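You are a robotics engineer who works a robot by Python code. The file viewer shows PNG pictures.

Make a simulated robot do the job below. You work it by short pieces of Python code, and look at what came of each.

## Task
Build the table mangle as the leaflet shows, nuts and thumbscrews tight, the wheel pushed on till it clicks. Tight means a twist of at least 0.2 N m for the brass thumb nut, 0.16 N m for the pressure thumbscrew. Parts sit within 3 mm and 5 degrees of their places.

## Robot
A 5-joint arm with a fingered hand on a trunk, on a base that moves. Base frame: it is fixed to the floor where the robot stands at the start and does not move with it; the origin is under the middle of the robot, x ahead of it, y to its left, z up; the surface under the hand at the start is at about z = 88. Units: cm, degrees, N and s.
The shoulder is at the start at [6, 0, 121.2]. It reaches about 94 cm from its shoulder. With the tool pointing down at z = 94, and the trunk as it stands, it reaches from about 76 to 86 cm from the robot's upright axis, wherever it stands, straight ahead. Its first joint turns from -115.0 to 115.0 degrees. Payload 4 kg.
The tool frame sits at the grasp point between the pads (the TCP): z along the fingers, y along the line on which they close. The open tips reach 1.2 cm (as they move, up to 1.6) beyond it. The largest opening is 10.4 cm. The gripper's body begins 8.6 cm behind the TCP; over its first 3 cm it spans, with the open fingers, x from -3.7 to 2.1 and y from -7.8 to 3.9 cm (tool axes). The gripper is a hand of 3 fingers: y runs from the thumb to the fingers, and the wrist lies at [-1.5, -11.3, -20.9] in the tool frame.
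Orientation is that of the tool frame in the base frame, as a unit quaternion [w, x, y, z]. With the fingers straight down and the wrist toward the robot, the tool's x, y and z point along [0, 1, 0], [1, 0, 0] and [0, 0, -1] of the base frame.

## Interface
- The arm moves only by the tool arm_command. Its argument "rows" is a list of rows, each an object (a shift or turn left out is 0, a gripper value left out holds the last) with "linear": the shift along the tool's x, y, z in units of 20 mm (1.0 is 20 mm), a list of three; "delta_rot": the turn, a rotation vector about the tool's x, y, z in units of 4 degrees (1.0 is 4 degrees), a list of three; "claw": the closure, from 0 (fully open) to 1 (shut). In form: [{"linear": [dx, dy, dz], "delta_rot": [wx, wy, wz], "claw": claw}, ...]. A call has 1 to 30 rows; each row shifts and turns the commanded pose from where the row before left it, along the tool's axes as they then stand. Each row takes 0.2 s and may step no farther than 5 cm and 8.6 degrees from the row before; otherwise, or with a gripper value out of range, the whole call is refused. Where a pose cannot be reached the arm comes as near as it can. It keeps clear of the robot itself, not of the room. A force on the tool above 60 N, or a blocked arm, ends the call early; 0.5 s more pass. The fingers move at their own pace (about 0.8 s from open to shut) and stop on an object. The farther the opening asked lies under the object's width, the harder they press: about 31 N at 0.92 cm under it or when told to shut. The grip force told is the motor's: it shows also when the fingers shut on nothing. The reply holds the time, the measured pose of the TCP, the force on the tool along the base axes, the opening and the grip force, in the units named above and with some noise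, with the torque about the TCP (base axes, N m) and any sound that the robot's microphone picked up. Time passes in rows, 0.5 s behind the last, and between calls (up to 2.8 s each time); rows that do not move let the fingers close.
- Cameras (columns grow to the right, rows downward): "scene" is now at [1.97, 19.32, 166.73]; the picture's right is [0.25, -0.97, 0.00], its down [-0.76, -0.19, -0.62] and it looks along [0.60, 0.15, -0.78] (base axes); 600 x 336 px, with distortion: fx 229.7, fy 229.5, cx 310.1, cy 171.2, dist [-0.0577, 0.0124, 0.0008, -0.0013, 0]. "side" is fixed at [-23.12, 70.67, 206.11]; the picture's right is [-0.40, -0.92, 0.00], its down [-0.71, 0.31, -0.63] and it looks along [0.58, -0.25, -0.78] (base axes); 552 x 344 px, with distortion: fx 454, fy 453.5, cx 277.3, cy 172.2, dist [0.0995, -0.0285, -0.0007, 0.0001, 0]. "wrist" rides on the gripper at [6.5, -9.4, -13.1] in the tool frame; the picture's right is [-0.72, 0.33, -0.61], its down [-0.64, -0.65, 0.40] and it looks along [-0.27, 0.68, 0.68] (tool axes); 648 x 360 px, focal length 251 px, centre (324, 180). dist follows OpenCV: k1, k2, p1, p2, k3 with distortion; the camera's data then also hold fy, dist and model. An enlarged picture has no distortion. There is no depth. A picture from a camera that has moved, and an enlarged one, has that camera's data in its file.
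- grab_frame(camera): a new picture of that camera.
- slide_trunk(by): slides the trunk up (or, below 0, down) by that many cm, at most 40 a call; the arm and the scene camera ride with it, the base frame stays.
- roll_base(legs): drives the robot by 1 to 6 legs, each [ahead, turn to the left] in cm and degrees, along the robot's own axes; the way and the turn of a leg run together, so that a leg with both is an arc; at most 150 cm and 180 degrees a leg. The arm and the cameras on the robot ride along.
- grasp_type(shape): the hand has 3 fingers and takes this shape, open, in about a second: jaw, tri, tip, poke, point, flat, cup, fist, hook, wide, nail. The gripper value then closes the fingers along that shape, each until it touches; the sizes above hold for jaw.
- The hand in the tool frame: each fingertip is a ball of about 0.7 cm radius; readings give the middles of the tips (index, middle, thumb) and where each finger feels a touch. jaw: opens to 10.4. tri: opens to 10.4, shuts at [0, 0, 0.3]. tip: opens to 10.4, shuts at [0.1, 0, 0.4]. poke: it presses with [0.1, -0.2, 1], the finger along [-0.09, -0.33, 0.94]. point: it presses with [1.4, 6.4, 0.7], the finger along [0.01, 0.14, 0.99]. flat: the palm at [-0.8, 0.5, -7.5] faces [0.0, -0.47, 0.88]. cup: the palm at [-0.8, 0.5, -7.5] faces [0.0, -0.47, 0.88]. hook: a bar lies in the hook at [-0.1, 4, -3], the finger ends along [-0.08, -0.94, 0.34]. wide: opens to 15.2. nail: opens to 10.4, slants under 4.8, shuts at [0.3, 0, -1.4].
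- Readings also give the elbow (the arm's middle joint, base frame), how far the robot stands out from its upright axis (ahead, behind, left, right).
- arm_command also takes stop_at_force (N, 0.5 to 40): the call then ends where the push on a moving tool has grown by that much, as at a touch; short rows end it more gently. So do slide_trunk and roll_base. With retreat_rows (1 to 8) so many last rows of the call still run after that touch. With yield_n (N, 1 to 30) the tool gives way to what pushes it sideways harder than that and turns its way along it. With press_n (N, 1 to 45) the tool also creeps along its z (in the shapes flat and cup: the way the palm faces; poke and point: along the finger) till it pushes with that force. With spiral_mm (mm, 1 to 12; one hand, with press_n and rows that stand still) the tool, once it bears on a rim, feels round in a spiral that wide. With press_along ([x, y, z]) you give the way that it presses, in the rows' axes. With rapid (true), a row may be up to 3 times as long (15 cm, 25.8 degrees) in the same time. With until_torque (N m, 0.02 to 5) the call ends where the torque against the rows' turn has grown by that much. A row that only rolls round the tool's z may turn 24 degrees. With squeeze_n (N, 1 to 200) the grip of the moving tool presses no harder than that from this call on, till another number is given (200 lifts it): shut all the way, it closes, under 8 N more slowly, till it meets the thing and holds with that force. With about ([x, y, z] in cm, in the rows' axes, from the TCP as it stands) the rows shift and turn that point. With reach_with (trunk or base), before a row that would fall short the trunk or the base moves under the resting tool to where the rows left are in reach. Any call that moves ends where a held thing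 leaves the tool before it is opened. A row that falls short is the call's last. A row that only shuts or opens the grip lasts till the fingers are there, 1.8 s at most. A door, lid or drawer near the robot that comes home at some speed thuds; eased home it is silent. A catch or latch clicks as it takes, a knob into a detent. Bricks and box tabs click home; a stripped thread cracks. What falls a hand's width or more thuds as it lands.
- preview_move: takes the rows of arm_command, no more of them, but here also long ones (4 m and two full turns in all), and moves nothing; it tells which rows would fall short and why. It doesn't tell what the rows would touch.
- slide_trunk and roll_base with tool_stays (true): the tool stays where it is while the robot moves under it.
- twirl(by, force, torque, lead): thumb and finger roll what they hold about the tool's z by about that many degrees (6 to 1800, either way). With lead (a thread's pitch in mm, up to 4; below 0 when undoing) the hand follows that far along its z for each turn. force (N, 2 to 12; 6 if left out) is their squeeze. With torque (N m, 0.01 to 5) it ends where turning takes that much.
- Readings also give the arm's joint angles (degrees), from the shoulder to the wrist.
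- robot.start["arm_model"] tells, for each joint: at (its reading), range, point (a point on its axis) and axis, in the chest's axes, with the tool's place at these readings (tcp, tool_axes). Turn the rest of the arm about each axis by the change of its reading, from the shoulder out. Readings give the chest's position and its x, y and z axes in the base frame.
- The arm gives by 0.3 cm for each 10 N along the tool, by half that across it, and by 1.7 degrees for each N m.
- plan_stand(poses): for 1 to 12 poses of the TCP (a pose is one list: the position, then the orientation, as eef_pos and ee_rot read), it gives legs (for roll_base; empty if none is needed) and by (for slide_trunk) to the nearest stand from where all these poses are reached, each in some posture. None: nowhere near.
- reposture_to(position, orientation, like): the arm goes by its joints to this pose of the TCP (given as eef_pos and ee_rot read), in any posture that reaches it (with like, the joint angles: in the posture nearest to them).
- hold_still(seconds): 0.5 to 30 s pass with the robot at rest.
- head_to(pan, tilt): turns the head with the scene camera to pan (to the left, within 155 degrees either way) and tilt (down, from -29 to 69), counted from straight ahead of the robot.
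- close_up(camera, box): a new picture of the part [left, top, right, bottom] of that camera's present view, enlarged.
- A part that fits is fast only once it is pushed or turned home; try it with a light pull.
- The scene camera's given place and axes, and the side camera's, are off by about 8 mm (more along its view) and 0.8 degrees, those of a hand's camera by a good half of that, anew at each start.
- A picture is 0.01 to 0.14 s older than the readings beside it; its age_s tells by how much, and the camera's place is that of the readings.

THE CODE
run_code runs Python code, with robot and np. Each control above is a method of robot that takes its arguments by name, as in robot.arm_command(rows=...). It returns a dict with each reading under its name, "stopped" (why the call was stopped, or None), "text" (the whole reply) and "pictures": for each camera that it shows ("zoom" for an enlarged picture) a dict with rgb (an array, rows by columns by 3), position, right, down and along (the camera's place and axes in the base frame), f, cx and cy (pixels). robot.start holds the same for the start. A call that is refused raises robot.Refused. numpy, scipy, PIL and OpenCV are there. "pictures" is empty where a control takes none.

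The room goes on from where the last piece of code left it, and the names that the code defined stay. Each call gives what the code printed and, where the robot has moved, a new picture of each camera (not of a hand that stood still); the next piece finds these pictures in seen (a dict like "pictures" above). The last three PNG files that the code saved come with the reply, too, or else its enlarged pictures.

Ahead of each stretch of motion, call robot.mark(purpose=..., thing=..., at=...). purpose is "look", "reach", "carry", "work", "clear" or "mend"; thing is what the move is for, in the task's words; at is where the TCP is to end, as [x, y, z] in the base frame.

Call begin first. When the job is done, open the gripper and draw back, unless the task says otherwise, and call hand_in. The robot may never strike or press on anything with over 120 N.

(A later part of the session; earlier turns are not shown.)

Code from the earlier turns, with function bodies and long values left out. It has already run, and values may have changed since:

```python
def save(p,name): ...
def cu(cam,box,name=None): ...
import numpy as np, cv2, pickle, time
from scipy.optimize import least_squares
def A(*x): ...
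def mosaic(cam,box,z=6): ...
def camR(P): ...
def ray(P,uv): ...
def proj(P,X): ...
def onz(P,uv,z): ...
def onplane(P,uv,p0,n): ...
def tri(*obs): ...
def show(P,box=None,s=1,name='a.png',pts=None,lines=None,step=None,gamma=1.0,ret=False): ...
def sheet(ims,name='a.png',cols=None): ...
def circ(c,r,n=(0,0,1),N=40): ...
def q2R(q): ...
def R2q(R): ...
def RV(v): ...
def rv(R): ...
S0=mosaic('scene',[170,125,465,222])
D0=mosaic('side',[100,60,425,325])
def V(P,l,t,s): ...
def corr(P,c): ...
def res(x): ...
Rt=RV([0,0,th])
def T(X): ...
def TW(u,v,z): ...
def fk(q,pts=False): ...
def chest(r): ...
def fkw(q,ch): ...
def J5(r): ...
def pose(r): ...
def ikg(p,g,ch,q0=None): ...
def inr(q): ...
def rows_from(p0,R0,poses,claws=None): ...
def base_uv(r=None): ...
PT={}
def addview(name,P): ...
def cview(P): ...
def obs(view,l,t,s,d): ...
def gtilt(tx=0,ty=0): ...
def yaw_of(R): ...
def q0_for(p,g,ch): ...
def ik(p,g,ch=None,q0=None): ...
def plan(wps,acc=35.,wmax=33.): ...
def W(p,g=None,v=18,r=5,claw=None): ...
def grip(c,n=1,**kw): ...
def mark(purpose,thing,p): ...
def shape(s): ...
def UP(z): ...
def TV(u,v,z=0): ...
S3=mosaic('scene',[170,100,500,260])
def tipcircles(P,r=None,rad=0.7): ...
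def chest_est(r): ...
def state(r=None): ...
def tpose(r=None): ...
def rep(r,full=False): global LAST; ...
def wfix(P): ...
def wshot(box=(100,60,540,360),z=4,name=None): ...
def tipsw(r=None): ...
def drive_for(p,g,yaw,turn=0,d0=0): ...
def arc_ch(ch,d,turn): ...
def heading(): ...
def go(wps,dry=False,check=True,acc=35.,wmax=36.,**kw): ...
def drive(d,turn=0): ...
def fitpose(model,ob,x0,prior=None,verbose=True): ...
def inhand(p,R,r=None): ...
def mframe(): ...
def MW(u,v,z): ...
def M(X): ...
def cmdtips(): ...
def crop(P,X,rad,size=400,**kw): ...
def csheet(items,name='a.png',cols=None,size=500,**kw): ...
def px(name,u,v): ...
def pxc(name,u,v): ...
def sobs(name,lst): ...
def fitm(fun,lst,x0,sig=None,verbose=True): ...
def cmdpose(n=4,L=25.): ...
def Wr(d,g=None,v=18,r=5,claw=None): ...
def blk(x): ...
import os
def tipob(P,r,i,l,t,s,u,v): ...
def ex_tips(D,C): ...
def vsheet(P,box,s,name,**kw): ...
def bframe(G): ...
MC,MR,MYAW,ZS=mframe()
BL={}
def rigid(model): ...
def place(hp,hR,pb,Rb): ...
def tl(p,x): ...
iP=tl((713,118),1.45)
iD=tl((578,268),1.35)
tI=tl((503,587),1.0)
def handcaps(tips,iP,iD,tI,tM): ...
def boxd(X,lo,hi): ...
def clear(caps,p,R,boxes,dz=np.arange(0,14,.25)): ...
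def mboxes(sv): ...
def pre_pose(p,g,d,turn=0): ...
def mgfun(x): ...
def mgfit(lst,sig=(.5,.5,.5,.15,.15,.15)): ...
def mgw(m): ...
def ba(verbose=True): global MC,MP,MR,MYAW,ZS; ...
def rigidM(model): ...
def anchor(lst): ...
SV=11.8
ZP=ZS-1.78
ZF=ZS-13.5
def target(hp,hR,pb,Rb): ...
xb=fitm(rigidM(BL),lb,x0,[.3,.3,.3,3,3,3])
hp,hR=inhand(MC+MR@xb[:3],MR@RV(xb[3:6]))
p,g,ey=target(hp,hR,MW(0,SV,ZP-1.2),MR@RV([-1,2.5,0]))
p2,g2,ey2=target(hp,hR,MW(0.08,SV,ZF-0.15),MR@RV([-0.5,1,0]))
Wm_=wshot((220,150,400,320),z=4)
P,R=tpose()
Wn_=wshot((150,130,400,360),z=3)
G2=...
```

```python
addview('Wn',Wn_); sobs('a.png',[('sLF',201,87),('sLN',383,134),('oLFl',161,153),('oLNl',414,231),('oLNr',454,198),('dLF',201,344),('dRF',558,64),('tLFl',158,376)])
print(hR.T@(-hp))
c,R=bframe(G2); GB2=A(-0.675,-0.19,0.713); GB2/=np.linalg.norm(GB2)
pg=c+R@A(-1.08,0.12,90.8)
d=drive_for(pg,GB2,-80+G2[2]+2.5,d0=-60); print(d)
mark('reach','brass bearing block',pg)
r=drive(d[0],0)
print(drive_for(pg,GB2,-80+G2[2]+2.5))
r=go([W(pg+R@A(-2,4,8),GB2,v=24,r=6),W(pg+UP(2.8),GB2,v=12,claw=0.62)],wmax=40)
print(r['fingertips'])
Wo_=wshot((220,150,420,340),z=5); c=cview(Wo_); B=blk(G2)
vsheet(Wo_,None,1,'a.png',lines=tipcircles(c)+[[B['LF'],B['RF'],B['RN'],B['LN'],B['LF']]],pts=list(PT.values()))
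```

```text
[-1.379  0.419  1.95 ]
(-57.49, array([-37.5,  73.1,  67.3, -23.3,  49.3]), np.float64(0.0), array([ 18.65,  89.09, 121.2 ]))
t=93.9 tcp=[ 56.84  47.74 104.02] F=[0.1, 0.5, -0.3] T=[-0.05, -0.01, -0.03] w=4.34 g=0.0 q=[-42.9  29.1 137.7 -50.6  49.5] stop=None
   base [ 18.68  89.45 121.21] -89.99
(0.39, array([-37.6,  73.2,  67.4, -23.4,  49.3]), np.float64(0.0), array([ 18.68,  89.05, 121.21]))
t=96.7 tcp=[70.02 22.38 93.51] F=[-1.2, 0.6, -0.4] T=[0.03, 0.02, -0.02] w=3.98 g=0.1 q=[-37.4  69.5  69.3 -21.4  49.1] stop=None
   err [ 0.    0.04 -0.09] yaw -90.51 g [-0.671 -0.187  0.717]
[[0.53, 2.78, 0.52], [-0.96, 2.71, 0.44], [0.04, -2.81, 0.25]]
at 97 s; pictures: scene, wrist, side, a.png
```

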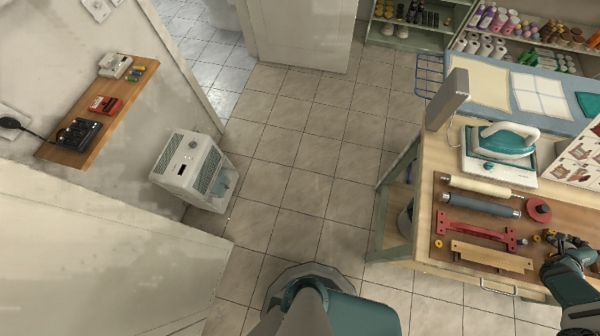

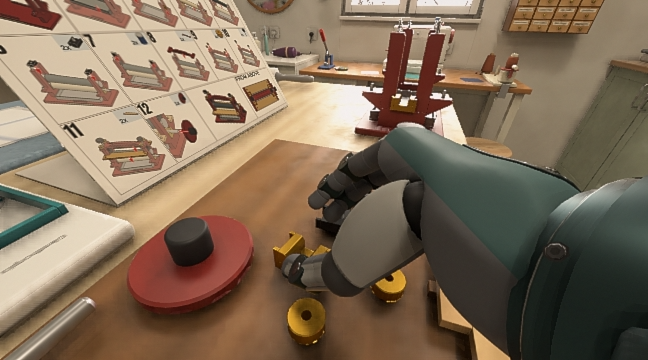

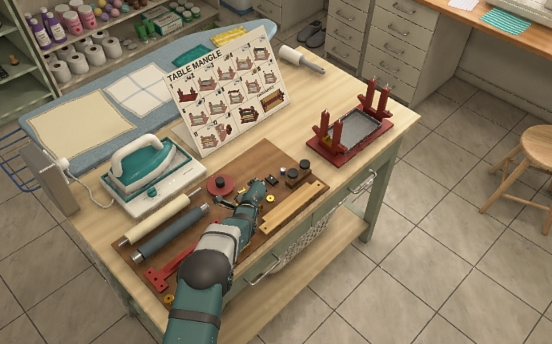

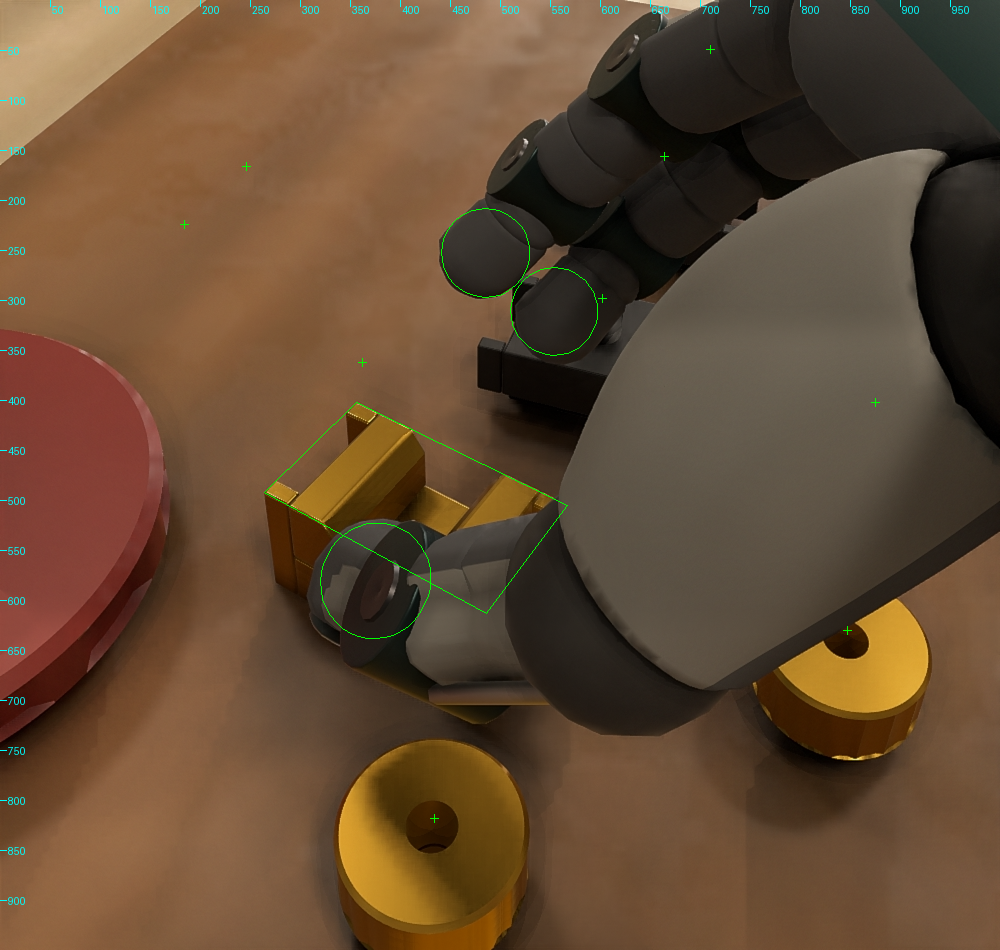

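```python
c,R=bframe(G2); n2=PT['n2']
def cyld(X,cen,rad): return np.hypot(np.maximum(0,np.linalg.norm(X[:,:2]-cen[:2],axis=1)-rad),np.maximum(0,X[:,2]-cen[2]))
for gy in (-0.19,-0.1,0.0):
  for al in (-1.1,-0.9):
    g=A(-0.68,gy,0.72); g/=np.linalg.norm(g); q,e,Rr=ik(pg,g)
    ty=2.45; tips=A([[.55,ty,.4],[-1.05,ty,.4],[0.04,-ty,.25]]); nails=A([[-1.5,ty-.1,1.2],[-.6,-ty-.3,1.15]])
    mid=Rr@(tips[1]+tips[2])/2; p=c+R@A(al,-0.1,0)-mid; p[2]=88.87-(nails@Rr.T)[:,2].min()
    X=p+(tips[2]+(A(.05,-ty-1.0,-1.8)-tips[2])*np.linspace(0,1,10)[:,None])@Rr.T
    print(gy,al,'yaw',round(yaw_of(Rr),1),'clear',(cyld(X,n2,1.3).min()-.8).round(2),'tips',[(R.T@(p+Rr@t-c)-UP(88.69)).round(2) for t in tips],T(p))
```

```text
-0.19 -1.1 yaw -90.7 clear -0.5 tips [array([ 0.19, -2.15,  2.47]), array([-0.91, -2.6 ,  1.39]), array([-1.29,  2.4 ,  1.31])] [70.1  22.24 90.61]
-0.19 -0.9 yaw -90.7 clear -0.4 tips [array([ 0.39, -2.15,  2.47]), array([-0.71, -2.6 ,  1.39]), array([-1.09,  2.4 ,  1.31])] [70.29 22.2  90.61]
-0.1 -1.1 yaw -92.5 clear -0.31 tips [array([ 0.14, -2.28,  2.17]), array([-0.99, -2.6 ,  1.08]), array([-1.21,  2.4 ,  1.44])] [70.1  22.19 90.53]
-0.1 -0.9 yaw -92.5 clear -0.21 tips [array([ 0.34, -2.28,  2.17]), array([-0.79, -2.6 ,  1.08]), array([-1.01,  2.4 ,  1.44])] [70.3  22.14 90.53]
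0.0 -1.1 yaw -95.0 clear 0.19 tips [array([ 0.05, -2.41,  2.17]), array([-1.1 , -2.57,  1.07]), array([-1.1 ,  2.37,  1.93])] [70.1  22.12 90.77]
0.0 -0.9 yaw -95.0 clear 0.29 tips [array([ 0.25, -2.41,  2.17]), array([-0.9 , -2.57,  1.07]), array([-0.9 ,  2.37,  1.93])] [70.29 22.08 90.77]
at 97 s; pictures: none, as the robot has not moved
```

```python
g=A(-0.685,-0.02,0.728); g/=np.linalg.norm(g); p=TW(70.04,22.16,90.75)
r=go([W(p+UP(1.5),g,v=6,r=0.6,claw=0.665),W(p,g,v=3)],stop_at_force=4)
r=grip(0.95,squeeze_n=14); print(r['fingertips'])
Wp_=wshot((220,150,400,330),z=5); vsheet(Wp_,None,1,'a.png',pts=list(PT.values()))
```

```text
t=98.4 tcp=[70.12 22.18 90.75] F=[-0.3, -0.2, 1.1] T=[0.01, 0.02, 0.01] w=3.61 g=0.0 q=[-37.3  72.9  63.  -11.1  56.5] stop=None
   | touch: [-, [-1.24, 4.64, -0.59], -]
   err [ 0.08  0.02 -0.  ] yaw -94.46 g [-0.685 -0.018  0.729]
t=100.3 tcp=[70.09 22.22 90.76] F=[0.15, -0.1, 0.38] T=[-0.09, 0.03, -0.01] w=1.87 g=10.9 q=[-37.3  72.8  63.2 -11.2  56.4] stop=None
   | touch: [[-0.02, 0.82, 0.04], [-1.04, 1.33, 0.37], [0.04, -0.82, 0.21]]
[[0.47, 0.94, 0.2], [-1.12, 1.71, 0.36], [0.1, -1.45, 0.16]]
at 100 s; pictures: scene, wrist, side, a.png
```

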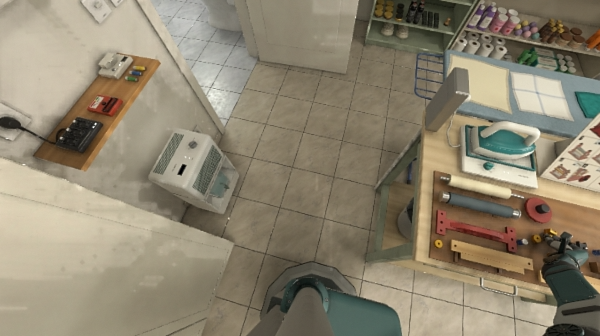

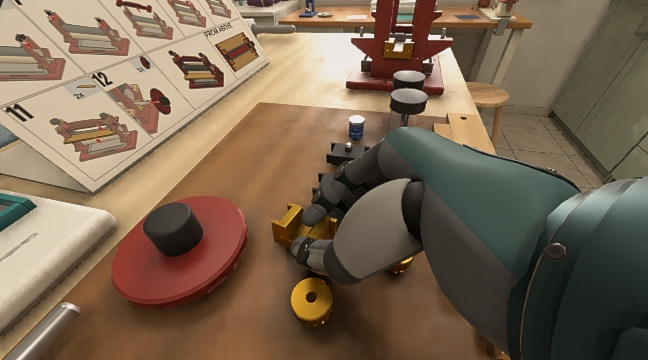

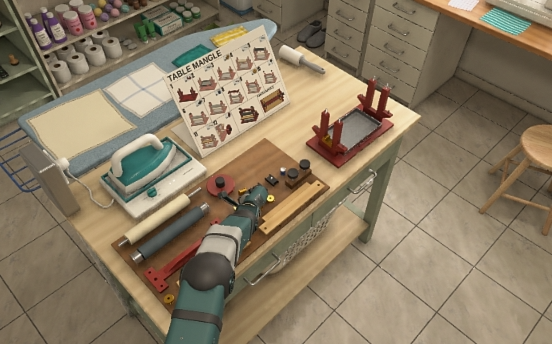

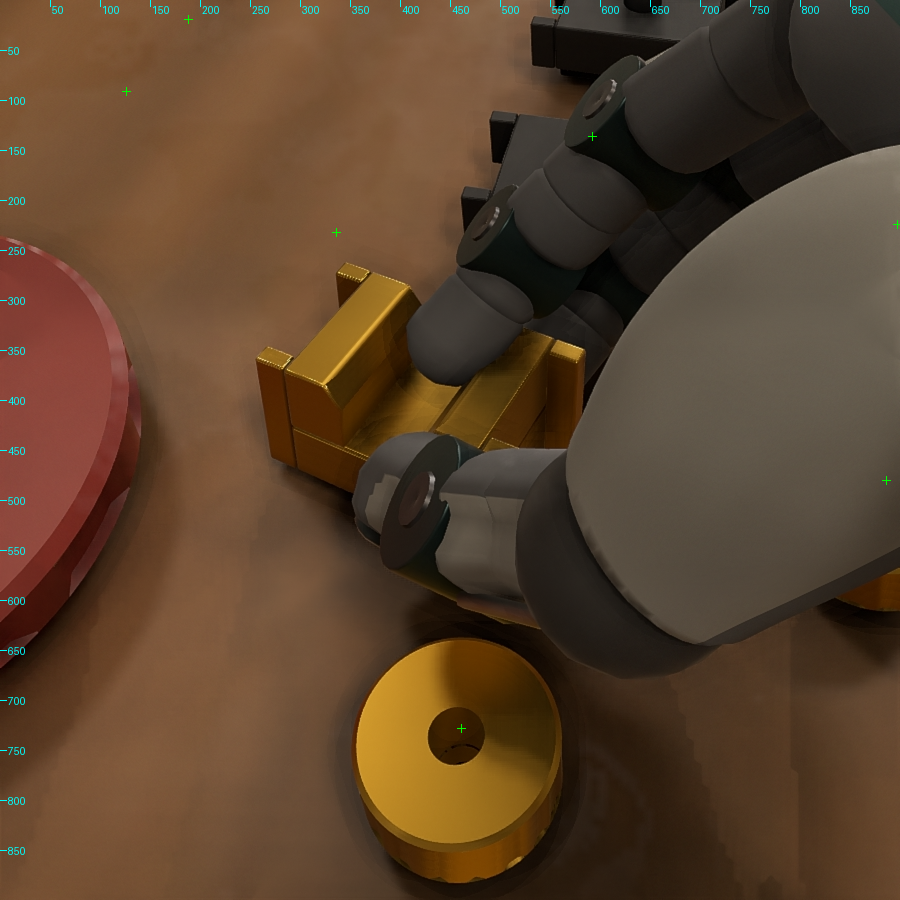

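```python
SV=-11.8
hp=hp+hR@A(-0.25,0,0)
ph,gh,yw=place(hp,hR,MW(0,SV,107.7),MR)
d=drive_for(ph,gh,yw,d0=80); pp=pre_pose(ph,gh,d[0]); print(d,T(pp))
mark('carry','brass bearing block',place(hp,hR,MW(0,SV,ZF),MR)[0])
r=go([Wr(UP(6),v=9,r=4),W(pp,gh,v=22)]); print(r['fingertips'])
Wq_=wshot((240,170,380,300),z=6); Dq_=mosaic('side',[160,160,250,240]); Sq_=mosaic('scene',[470,200,570,290])
X=tpose()[0]+Rt@A(1.2,0,-.8)
vsheet(Wq_,None,1.0,'a.png',gamma=0.8); csheet([(Sq_,X,4),(Dq_,X,4)],'b.png',2,size=500,gamma=0.8)
```

```text
(84.63, array([-49.4,  23.5, 129.8, -37.8,  50.5]), np.float64(0.0), array([ 18.76,   4.75, 121.21])) [ 64.4   49.14 109.65]
t=103.2 tcp=[ 64.19  49.16 109.74] F=[0.4, 0.0, -1.0] T=[-0.04, -0.04, -0.01] w=1.57 g=14.1 q=[-49.3  23.1 130.1 -37.3  50.6] stop=None
   | touch: [[0.12, 0.68, 0.04], [-0.99, 1.45, 0.54], [-0.13, -0.85, 0.16]]
   err [-0.22  0.02  0.09] yaw -79.67 g [-0.695 -0.193  0.692]
[[0.61, 0.82, 0.19], [-1.1, 1.71, 0.45], [0.1, -1.45, 0.16]]
at 103 s; pictures: scene, wrist, side, a.png, b.png
```

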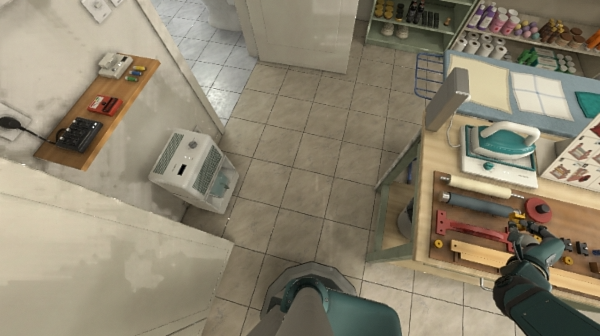

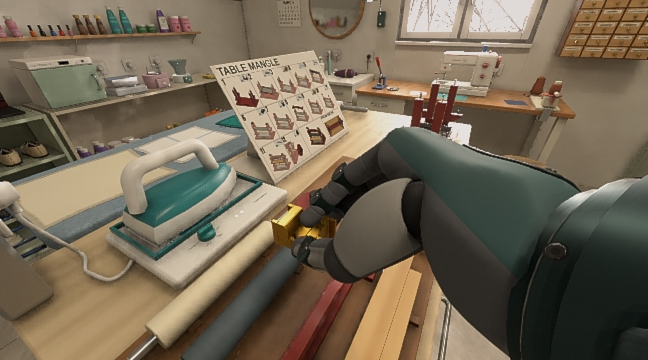

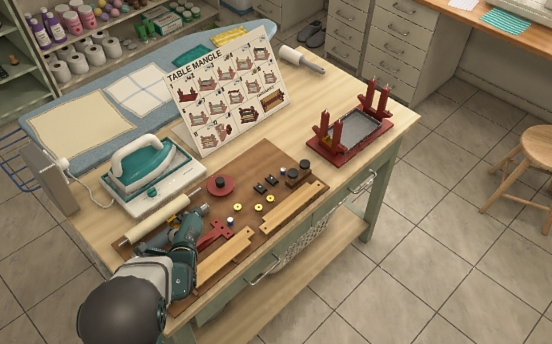

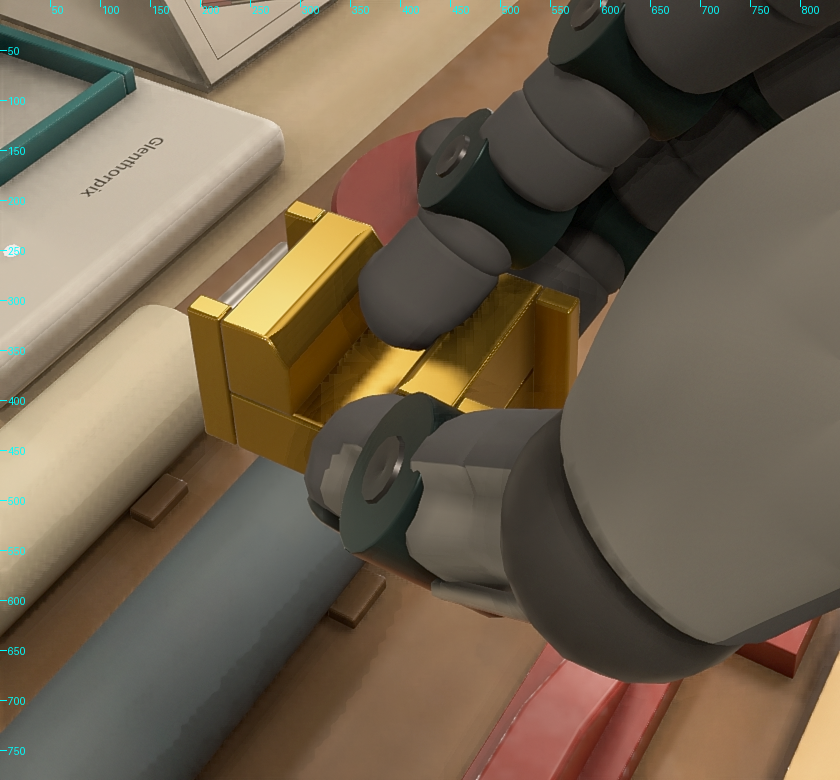

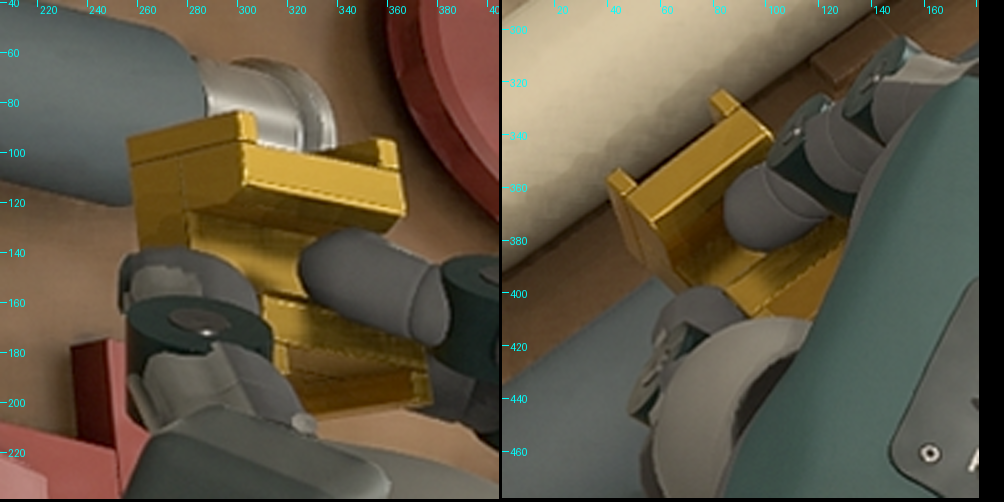

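```python
def fitm2(fun,lst,x0,sig,off=0.12):
    """as fitm, with a small free picture offset per non-wrist view"""
    ob=[(k,)+pxc(s,u,v)+(id(px(s,u,v)[0]),) for s,k,u,v in lst]; ids=sorted({o[3] for o in ob if o[1]['cam']!='wrist'}); n=len(x0)
    def f(x):
        D=fun(x[:n]); r=[]
        for k,P,uv,i in ob:
            X=D[k]; dist=(X-P['position'])@camR(P)[:,2]; e=(proj(P,X)-uv)*dist/P['f']
            if i in ids: j=n+2*ids.index(i); e=e+x[j:j+2]
            r+=list(e/(0.02 if P['cam']=='wrist' else 0.04))
        return np.r_[r,(x[:n]-A(x0))/A(sig),x[n:]/off]
    s=least_squares(f,np.r_[x0,np.zeros(2*len(ids))],loss='soft_l1',f_scale=2.)
    print('fit',s.x[:n].round(2),'off',s.x[n:].round(2),'res',s.fun[:2*len(ob)].round(1)); return s.x[:n]
BL.update({'LF':A(2.08,1.18,2.08),'RF':A(2.08,-1.18,2.08),'RN':A(-2.08,-1.18,2.08),'LFb':A(2.08,1.18,0.02),'LFi':A(2.08,.88,2.08),'RFi':A(2.08,-.88,2.08),'LFw':A(1.62,1.18,2.08),'LFwb':A(1.62,1.18,0.02),'LFf':A(0.63,1.18,.98)})
lb=[('a.png',)+x for x in [('LF',188,307),('RF',298,201),('LFb',206,432),('RN',580,299),('LFi',201,295),('RFi',286,212),('LFf',292,414),('LFw',222,323),('LFwb',237,444)]]+[('b.png',)+x for x in [('LF',240,111),('RF',394,139),('LFb',127,138),('RN',431,403),('LF',608,177),('RF',724,89)]]
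P,R=tpose(); x0=np.r_[M(P+R@hp),rv(MR.T@R@hR)]; print(x0)
xb=fitm2(rigidM(BL),lb,x0,[.3,.3,.3,5,5,5])
hp,hR=inhand(MC+MR@xb[:3],MR@RV(xb[3:6]))
print([(hR.T@(A(t)-hp)).round(2) for t in LAST['fingertips']])
ph,gh,yw=place(hp,hR,MW(0,SV,107.7),MR@RV([0,2,0])); d=drive_for(ph,gh,yw,d0=80); print(gh,yw,d)
print(clear(handcaps(LAST['fingertips'],iP,iD,tI,(0.05,-3.3,-4.2)),place(hp,hR,MW(0,SV,ZF),MR)[0],MR@hR.T,mboxes(SV)))
for f in ('a.png','b.png'): os.remove(f)
```

```text
[ -1.79   72.84  107.79    0.228   0.18   -0.15 ]
fit [ -1.91  72.95 107.93  -0.32  -0.54   3.16] off [ 0.03 -0.03  0.07 -0.02] res [-0.2  1.2 -0.   0.9  0.2 -1.4  0.9  0.   1.1 -0.5 -0.6  1.9  1.3  0.4 -2.1 -1.3 -0.9 -1.1 -1.8 -0.6 -0.4  1.1  0.9 -0.5  0.8  0.2 -0.4  0.2  0.2
 -0.2]
[array([-0.3 , -0.32,  2.26]), array([-1.16, -1.59,  1.07]), array([-0.99,  1.77,  1.51])]
[-0.666 -0.181  0.724] -82.36452753304428 (78.81, array([-45.4,  26.9, 121.1, -30.1,  48.9]), np.float64(0.0), array([ 18.75,  10.57, 121.2 ]))
{'i1': ('postN', 1.12, None), 'i2': ('postN', 0.28, None), 'i3': ('postN', 0.36, None), 'm1': ('postN', 1.95, None), 'm2': ('postN', 0.98, None), 'm3': ('postN', 0.22, None), 't3': ('postN', 0.34, None), 't2': ('postN', 1.15, None), 'tb': ('postN', 1.22, None), 'palm1': ('postN', 0.65, None), 'palm2': ('postN', 2.09, None)}
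at 103 s; pictures: none, as the robot has not moved
```

```python
r=drive(d[0],0)
p,g,ey=target(hp,hR,MW(0,SV,107.0),MR@RV([0,2,0])); print(ey)
p2,g,ey=target(hp,hR,MW(0,SV,ZP+0.55),MR@RV([0,2,0]))
r=go([W(p+UP(0.7),g,v=7,r=0.7),W(p2,g,v=3)],stop_at_force=5)
Wk_=wshot((240,170,380,300),z=6); Sk_=mosaic('scene',[465,195,565,255]); Dk_=mosaic('side',[340,60,420,130])
X=MW(0,SV,ZP)
vsheet(Wk_,None,1.2,'a.png',gamma=0.8); csheet([(Sk_,X,5),(Dk_,X,5)],'b.png',2,size=560,gamma=0.8)
```

```text
t=107.7 tcp=[ 64.02 -29.41 109.66] F=[0.1, -0.5, -1.6] T=[0.02, 0.0, 0.0] w=1.56 g=14.3 q=[-49.4  23.3 130.2 -37.9  50.4] stop=None
   | touch: [[-0.04, 0.56, 0.02], [-1.04, 1.3, 0.4], [-0.22, -0.95, 0.13]]
   base [ 18.62  10.86 121.2 ] -90.14
-0.09
t=112.2 tcp=[ 64.53 -35.69 107.14] F=[0.6, -0.5, -0.8] T=[0.0, 0.02, 0.01] w=1.61 g=13.7 q=[-45.3  30.7 120.5 -33.3  49. ] stop=None
   | touch: [[0.05, 0.51, -0.09], [-1.13, 1.26, 0.39], [-0.2, -0.95, 0.14]]
   err [-0.12 -0.12  0.03] yaw -82.64 g [-0.667 -0.181  0.723]
at 112 s; pictures: scene, wrist, side, a.png, b.png
```

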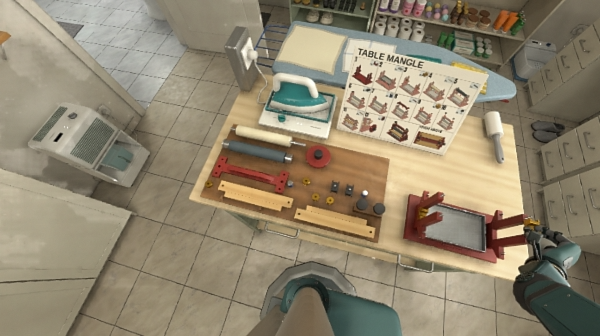

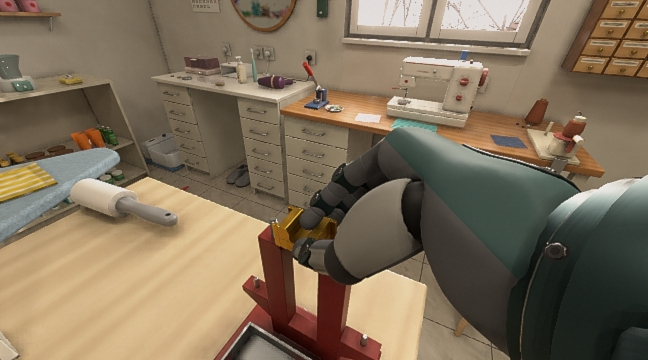

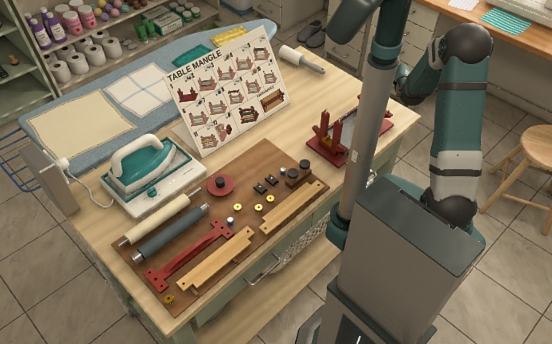

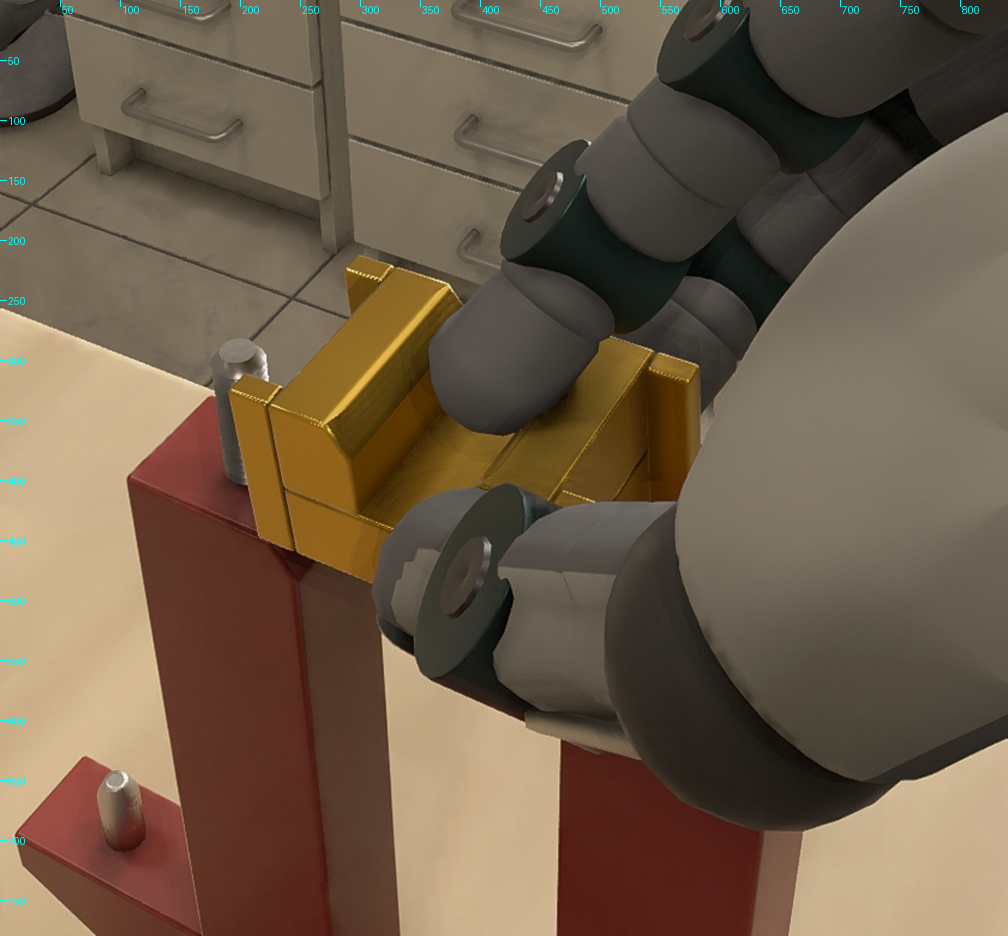

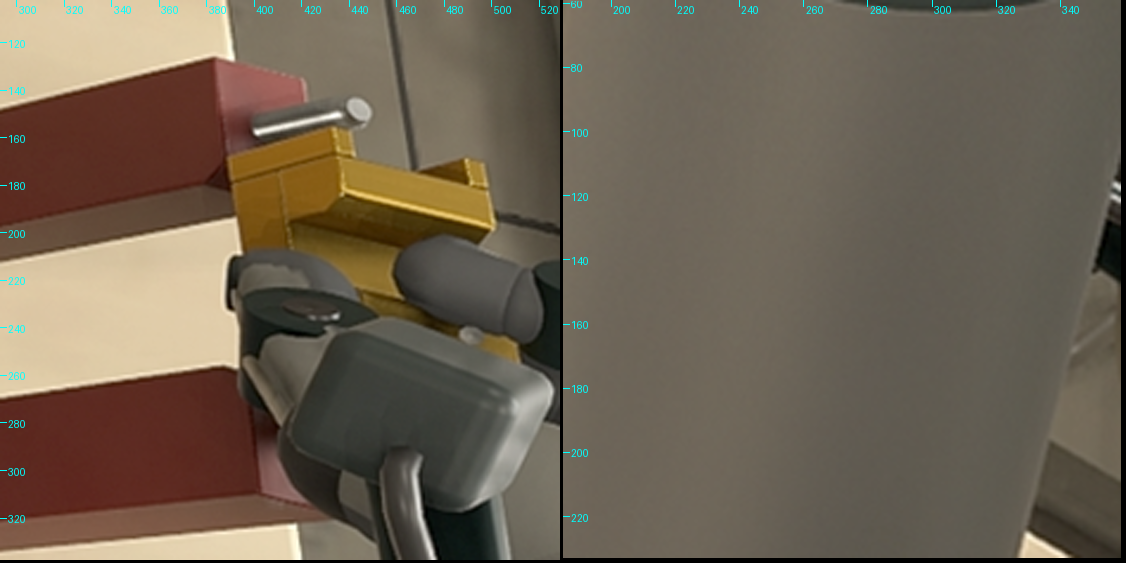

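```python
anchor([('a.png',)+x for x in [('oRFl',128,478),('oRFr',209,396),('eRFl',298,581),('sRF',238,351),('dRF',117,779),('tRFl',15,835),('tRFr',84,756)]]+[('b.png',)+x for x in [('oRFl',215,57),('oRFr',305,79),('sRF',358,111),('oRNl',259,494),('eRNl',225,366)]])
lb=[('a.png',)+x for x in [('LF',231,388),('RF',360,255),('LFb',259,538),('RN',699,366),('LFi',244,373),('RFi',346,268),('LFf',358,514),('LFw',271,405),('LFwb',296,551)]]+[('b.png',)+x for x in [('LF',334,127),('RF',484,162),('LFb',227,156)]]
P,R=tpose(); x0=np.r_[M(P+R@hp),rv(MR.T@R@hR)]; print(x0)
xb=fitm2(rigidM(BL),lb,x0,[.3,.3,.3,3,3,3],off=0.02)
D=rigidM(BL)(xb); print({k:M(D[k]) for k in ('LFb','RFb','LNb','RNb')},ZP)
for f in ('a.png','b.png'): os.remove(f)
```

```text
anchor wrist shift(M) [ 0.07 -0.04  0.05] [ 0.03 -0.    0.02] res [-0.4 -0.2  0.5 -0.4 -0.5 -0.3  0.2  0.8  0.   0.6 -0.1 -0.4  0.1 -0.3]
anchor scene shift(M) [ 0.01  0.   -0.01] [ 0.   -0.01 -0.  ] res [ 0.1  0.  -0.   0.3 -0.  -0.1  0.3 -0.1 -0.3 -0.1]
[ -0.11  -11.92  105.29   -0.004   1.913  -0.263]
fit [ -0.18 -11.93 105.28  -1.29   3.64  -0.16] off [-0.   -0.02] res [-1.   1.4  0.2  1.3 -0.3 -2.1  1.4 -0.5  1.5 -0.3 -0.6  2.7  1.3 -0.  -2.6 -0.4 -1.3 -1.5 -0.2  0.  -0.9  0.8  2.   0.7]
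{'LFb': array([  1.9 , -10.76, 105.14]), 'RFb': array([  1.91, -13.13, 105.17]), 'LNb': array([ -2.28, -10.74, 105.38]), 'RNb': array([ -2.28, -13.11, 105.44])} 104.70756319923092
at 112 s; pictures: none, as the robot has not moved
```

```python
hp,hR=inhand(MC+MR@xb[:3],MR@RV(xb[3:6]))
Rb=MR@RV([-0.6,3,0])
p,g,ey=target(hp,hR,MW(0,SV,ZP+0.4),Rb); p2,g2,ey2=target(hp,hR,MW(0,SV,ZP-1.2),Rb); p3,g3,ey3=target(hp,hR,MW(0.02,SV,ZP-3),MR@RV([0,1.5,0])); print(ey,ey3)
r=go([W(p,g,v=1.5,r=0.05),W(p2,g2,v=1.5,r=0.3),W(p3,g3,v=2.5)],stop_at_force=4.5)
P,R=tpose(); print(M(P+R@hp),ZP)
```

```text
-0.48 -1.28
t=115.0 tcp=[ 64.62 -35.52 103.64] F=[-0.5, -0.2, -0.8] T=[-0.01, -0.02, 0.02] w=1.41 g=14.0 q=[-45.4  36.3 120.4 -39.6  51.7] stop=None
   | touch: [[0.01, 0.58, 0.06], [-1.08, 1.25, 0.34], [-0.22, -1.02, 0.31]]
   err [-0.05  0.06  0.08] yaw -84.21 g [-0.699 -0.166  0.696]
[ -0.03 -11.74 101.79] 104.70756319923092
at 115 s; pictures: scene, wrist, side
```

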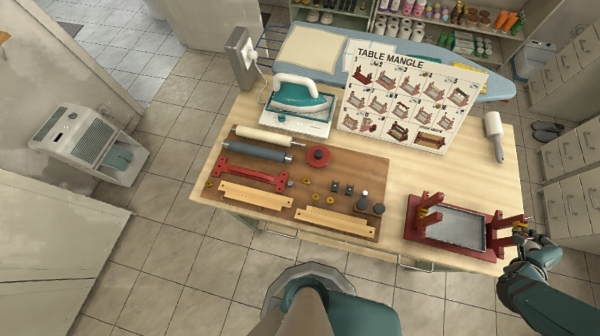

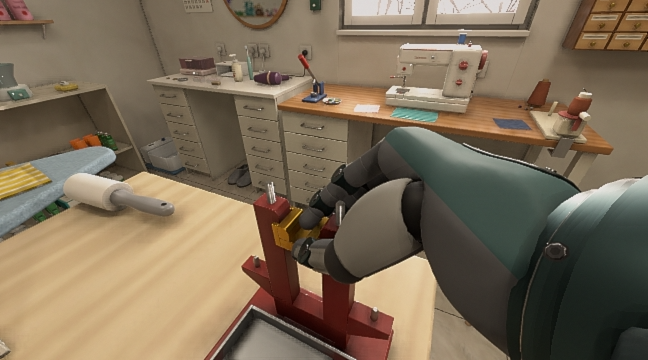

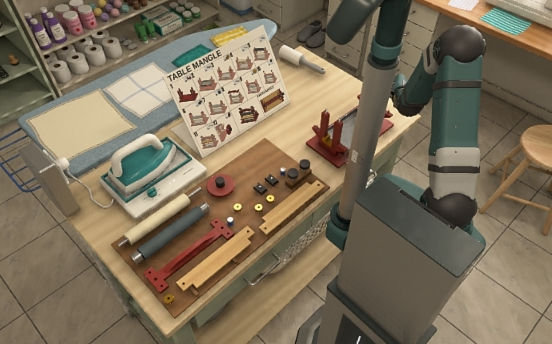

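```python
p2,g2,ey2=target(hp,hR,MW(0.05,SV-0.03,ZF-0.15),MR@RV([0,1.5,0]))
r=go([W(p2,g2,v=2.5)],stop_at_force=6)
P,R=tpose(); print(M(P+R@hp),ZF)
if r['stopped'] is None or M(P+R@hp)[2]<ZF+0.25:
    mark('clear','brass bearing block',MW(-9,-9,104))
    r=grip(0.6)
    r=go([Wr(-R[:,2]*4+UP(1.5),v=8,r=2.5),W(MW(-9.5,-9,105),v=16)])
    Wn2=wshot((150,130,400,360),z=3); vsheet(Wn2,None,1.1,'a.png',gamma=0.8)
    Sr=addview('Sr',mosaic('scene',[200,110,400,230]))
    vsheet(Sr,None,0.9,'b.png',pts=list(PT.values()))
```

```text
t=119.9 tcp=[ 64.68 -35.57  95.  ] F=[-0.6, -0.2, 1.4] T=[0.01, 0.0, 0.06] w=1.49 g=14.4 q=[-45.4  50.1 115.9 -48.9  51.7] stop=stopped in row 20: the force on the tool changed by as much as was asked; the commanded pose now lies on the row's line, as far along as the tool got
   | touch: [[0.02, 0.57, 0.04], [-1.14, 1.25, 0.41], [-0.18, -0.83, 0.33]]
   | stopped in row 20: the force on the tool changed by as much as was asked; the commanded pose now lies on the row's line, as far along as the tool got
   err [-0.02  0.05  0.32] yaw -84.22 g [-0.699 -0.167  0.696]
[  0.03 -11.79  93.16] 92.98756319923092
t=121.1 tcp=[ 64.69 -35.72  94.99] F=[-0.16, 0.06, 0.59] T=[0.03, 0.01, 0.01] w=4.26 g=0.0 q=[-45.3  50.2 115.7 -48.9  51.6] stop=None
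t=123.2 tcp=[ 56.04 -32.99 104.97] F=[-0.1, -0.3, 0.1] T=[0.0, -0.01, 0.0] w=4.27 g=0.1 q=[-40.8  27.4 136.  -46.   51.7] stop=None
   err [-0.05 -0.03 -0.03] yaw -88.78 g [-0.697 -0.162  0.699]
at 123 s; pictures: scene, wrist, side, a.png, b.png
```

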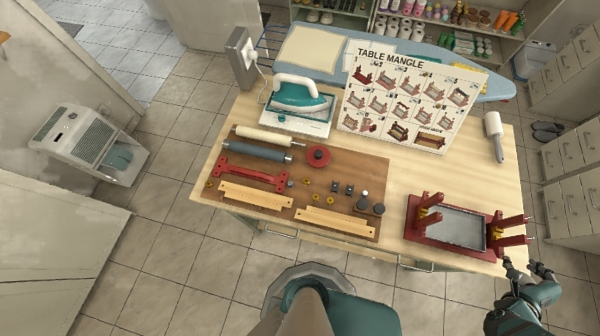

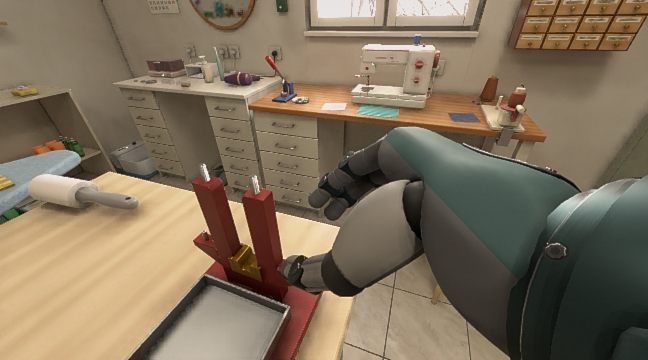

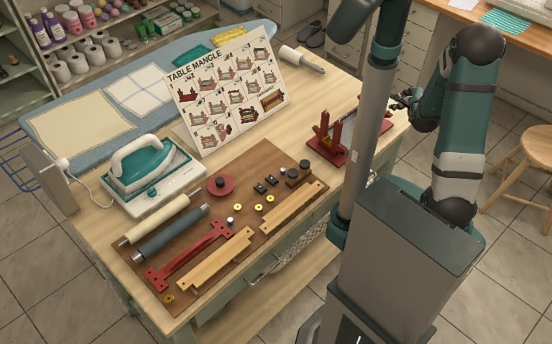

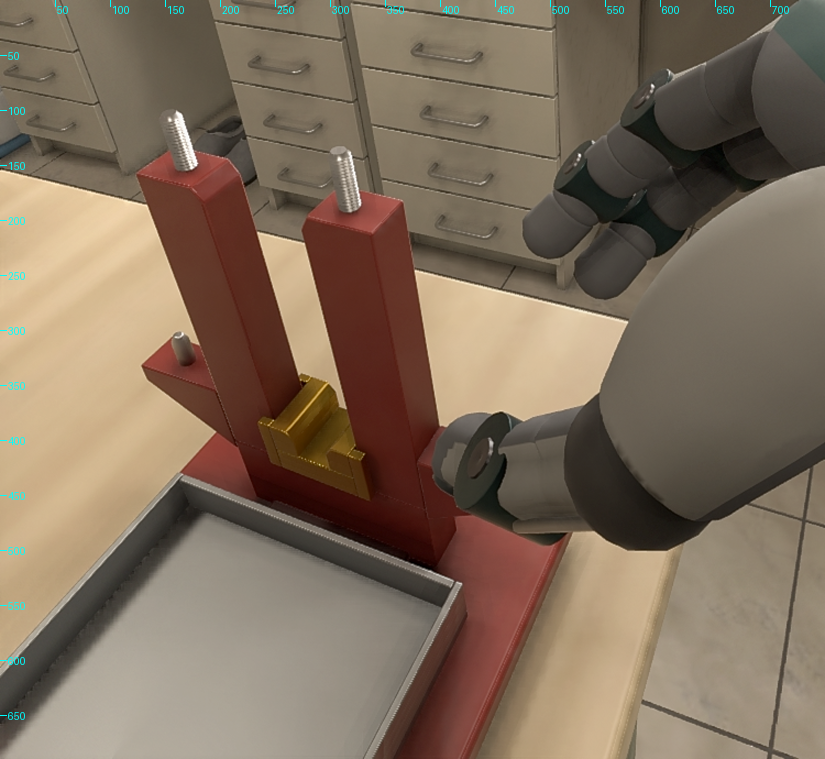

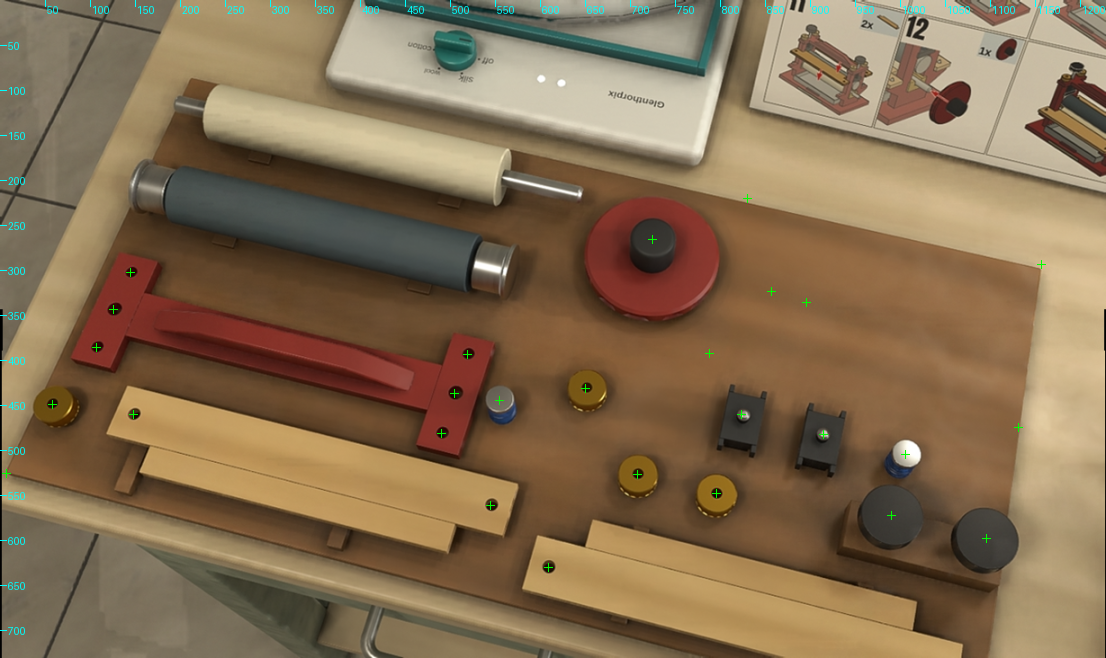

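```python
addview('Wn2',Wn2); sobs('a.png',[('sRF',170,113),('sRN',339,151),('oRFl',137,172),('oRNl',373,234),('oRNr',402,201),('dRF',179,335),('tRFl',141,365)])
def rollerlines(c,yaw,secs,tilt=0,R0=None):
    R=(Rt if R0 is None else R0)@RV([tilt,0,yaw]); ax=R[:,1]
    return [circ(c+ax*s,r,ax) for s,r in secs]
LR=[(-17.0,.5),(-10.3,.5),(-10.3,2.0),(10.3,2.0),(10.3,.5),(13,.5)]
UR=[(-13.2,1.95),(-12.9,1.6),(-10.6,1.6),(-10.3,2.0),(10.3,2.0),(10.3,1.6),(12.9,1.6),(13.2,1.95)]
cL=TW(82.45,47.3,90.7); cU=TW(76.0,46.5,90.7)
L=rollerlines(cL,0,LR)+rollerlines(cU,0,UR)
csheet([(P,TW(79,v,90.7),7.5) for P in (S0,D0,S3) for v in (57,35)],'a.png',2,size=450,lines=L)
os.remove('b.png')
```

```text
at 123 s; pictures: a.png
```

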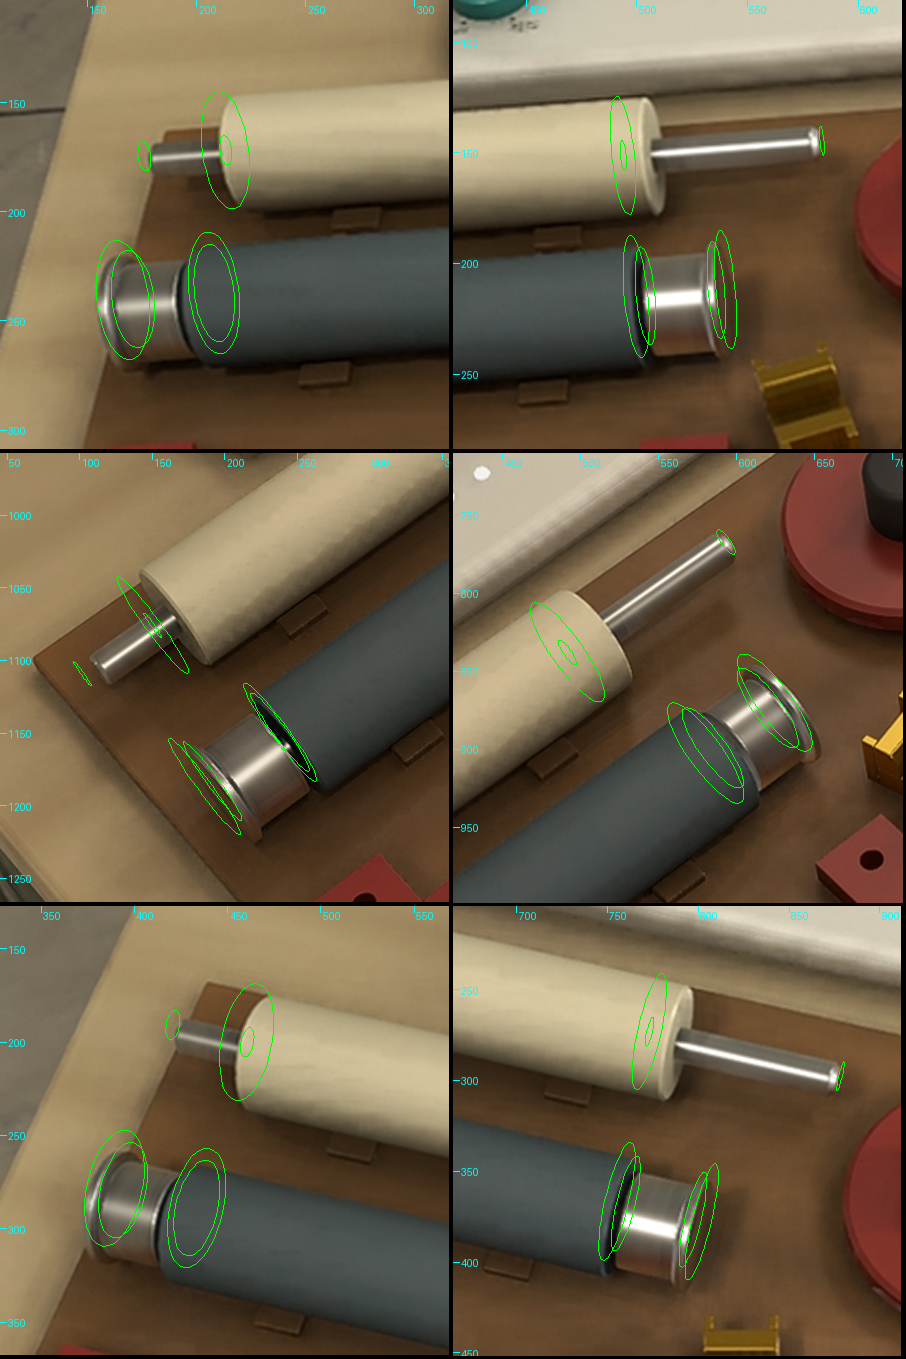

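```python
lib10=r'''
def fitc(fun,lst,x0,sig):
    """fun(x)->dict name->(centre,radius,normal); picks lie on the projected circles"""
    ob=[(k,)+pxc(s,u,v) for s,k,u,v in lst]
    def f(x):
        D=fun(x); r=[]
        for k,P,uv in ob:
            c,rad,n=D[k]; sc=((c-P['position'])@camR(P)[:,2])/P['f']/(0.025 if P['cam']=='wrist' else 0.06)
            if rad==0: r+=list((proj(P,c)-uv)*sc); continue
            Q=proj(P,circ(c,rad,n,90)); a=Q[:-1]; d=Q[1:]-a; t=np.clip(((uv-a)*d).sum(1)/np.maximum((d*d).sum(1),1e-9),0,1)
            e=a+d*t[:,None]-uv; i=np.argmin((e*e).sum(1)); r+=list(e[i]*sc)
        return np.r_[r,(x-A(x0))/A(sig)]
    s=least_squares(f,A(x0),loss='soft_l1',f_scale=2.); print('fit',s.x.round(2),'res',np.linalg.norm(s.fun[:2*len(ob)].reshape(-1,2),axis=1).round(1)); return s.x
def rollerlines(c,yaw,secs,tilt=0,R0=None):
    R=(Rt if R0 is None else R0)@RV([tilt,0,yaw]); ax=R[:,1]
    return [circ(c+ax*s,r,ax) for s,r in secs]
def L_(name,d): return [(name,k,u,v) for k,ps in d.items() for u,v in (ps if isinstance(ps,list) else [ps])]
'''
open('/workdir/lib10.py','w').write(lib10); exec(lib10)
def lowf(x):
    u,v,z,yaw,h,r,a,b=x; c=TW(u,v,z); ax=Rt@RV([0,0,yaw])@A(0,1,0)
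    return {'R':(c-ax*h,r,ax),'L':(c+ax*h,r,ax),'sR':(c-ax*a,0,ax),'sL':(c+ax*b,0,ax)}
XL=fitc(lowf,L_('a.png',{'R':[(644,98),(663,165),(656,214),(567,590),(629,680),(611,622),(688,988),(667,1100),(658,1070)],'L':[(236,95),(219,130),(247,211),(142,571),(208,664),(270,996),(236,1065),(247,1109)],'sR':[(818,141),(836,1077),(726,546)],'sL':[(152,159),(99,668),(178,1033)]}),[82.4,46.5,90.7,0,10.4,2,16.3,13],[2,2,1,3,1,.3,2,2])
def upf(x):
    u,v,z,yaw,h,r,a,rf=x; c=TW(u,v,z); ax=Rt@RV([0,0,yaw])@A(0,1,0)
    return {'R':(c-ax*h,r,ax),'L':(c+ax*h,r,ax),'fR':(c-ax*a,rf,ax),'fL':(c+ax*a,rf,ax)}
XU=fitc(upf,L_('a.png',{'fR':[(716,239),(726,346),(754,662),(818,755),(709,1172),(678,1284)],'fL':[(118,249),(99,300),(130,367),(189,746),(258,841),(130,1141),(86,1220),(105,1259)],'R':[(634,247),(643,371),(688,707),(757,806),(635,1155),(608,1274)],'L':[(202,245),(211,366),(254,696),(323,791),(205,1161),(181,1283)]}),[75.6,46.4,90.7,0,10.4,2,13,1.9],[2,2,1,3,1,.3,2,.3])
os.remove('a.png')
```

```text
fit [82.13 46.45 90.88  0.3  10.46  1.96 16.04 13.42] res [0.1 0.2 0.9 0.6 1.7 2.9 1.  1.6 1.  0.2 0.1 0.5 0.7 0.4 0.5 1.  0.  0.8 1.2 0.9 0.7 1.2 0.6]
fit [75.56 46.39 90.64  0.12 10.36  2.06 13.05  2.02] res [0.5 2.3 0.2 1.3 0.8 1.  0.7 1.3 2.2 0.4 0.9 0.9 0.  1.8 1.2 1.6 0.3 0.2 0.1 0.4 1.1 0.9 1.  0.4 1.1 0.5]
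at 123 s; pictures: none, as the robot has not moved
```

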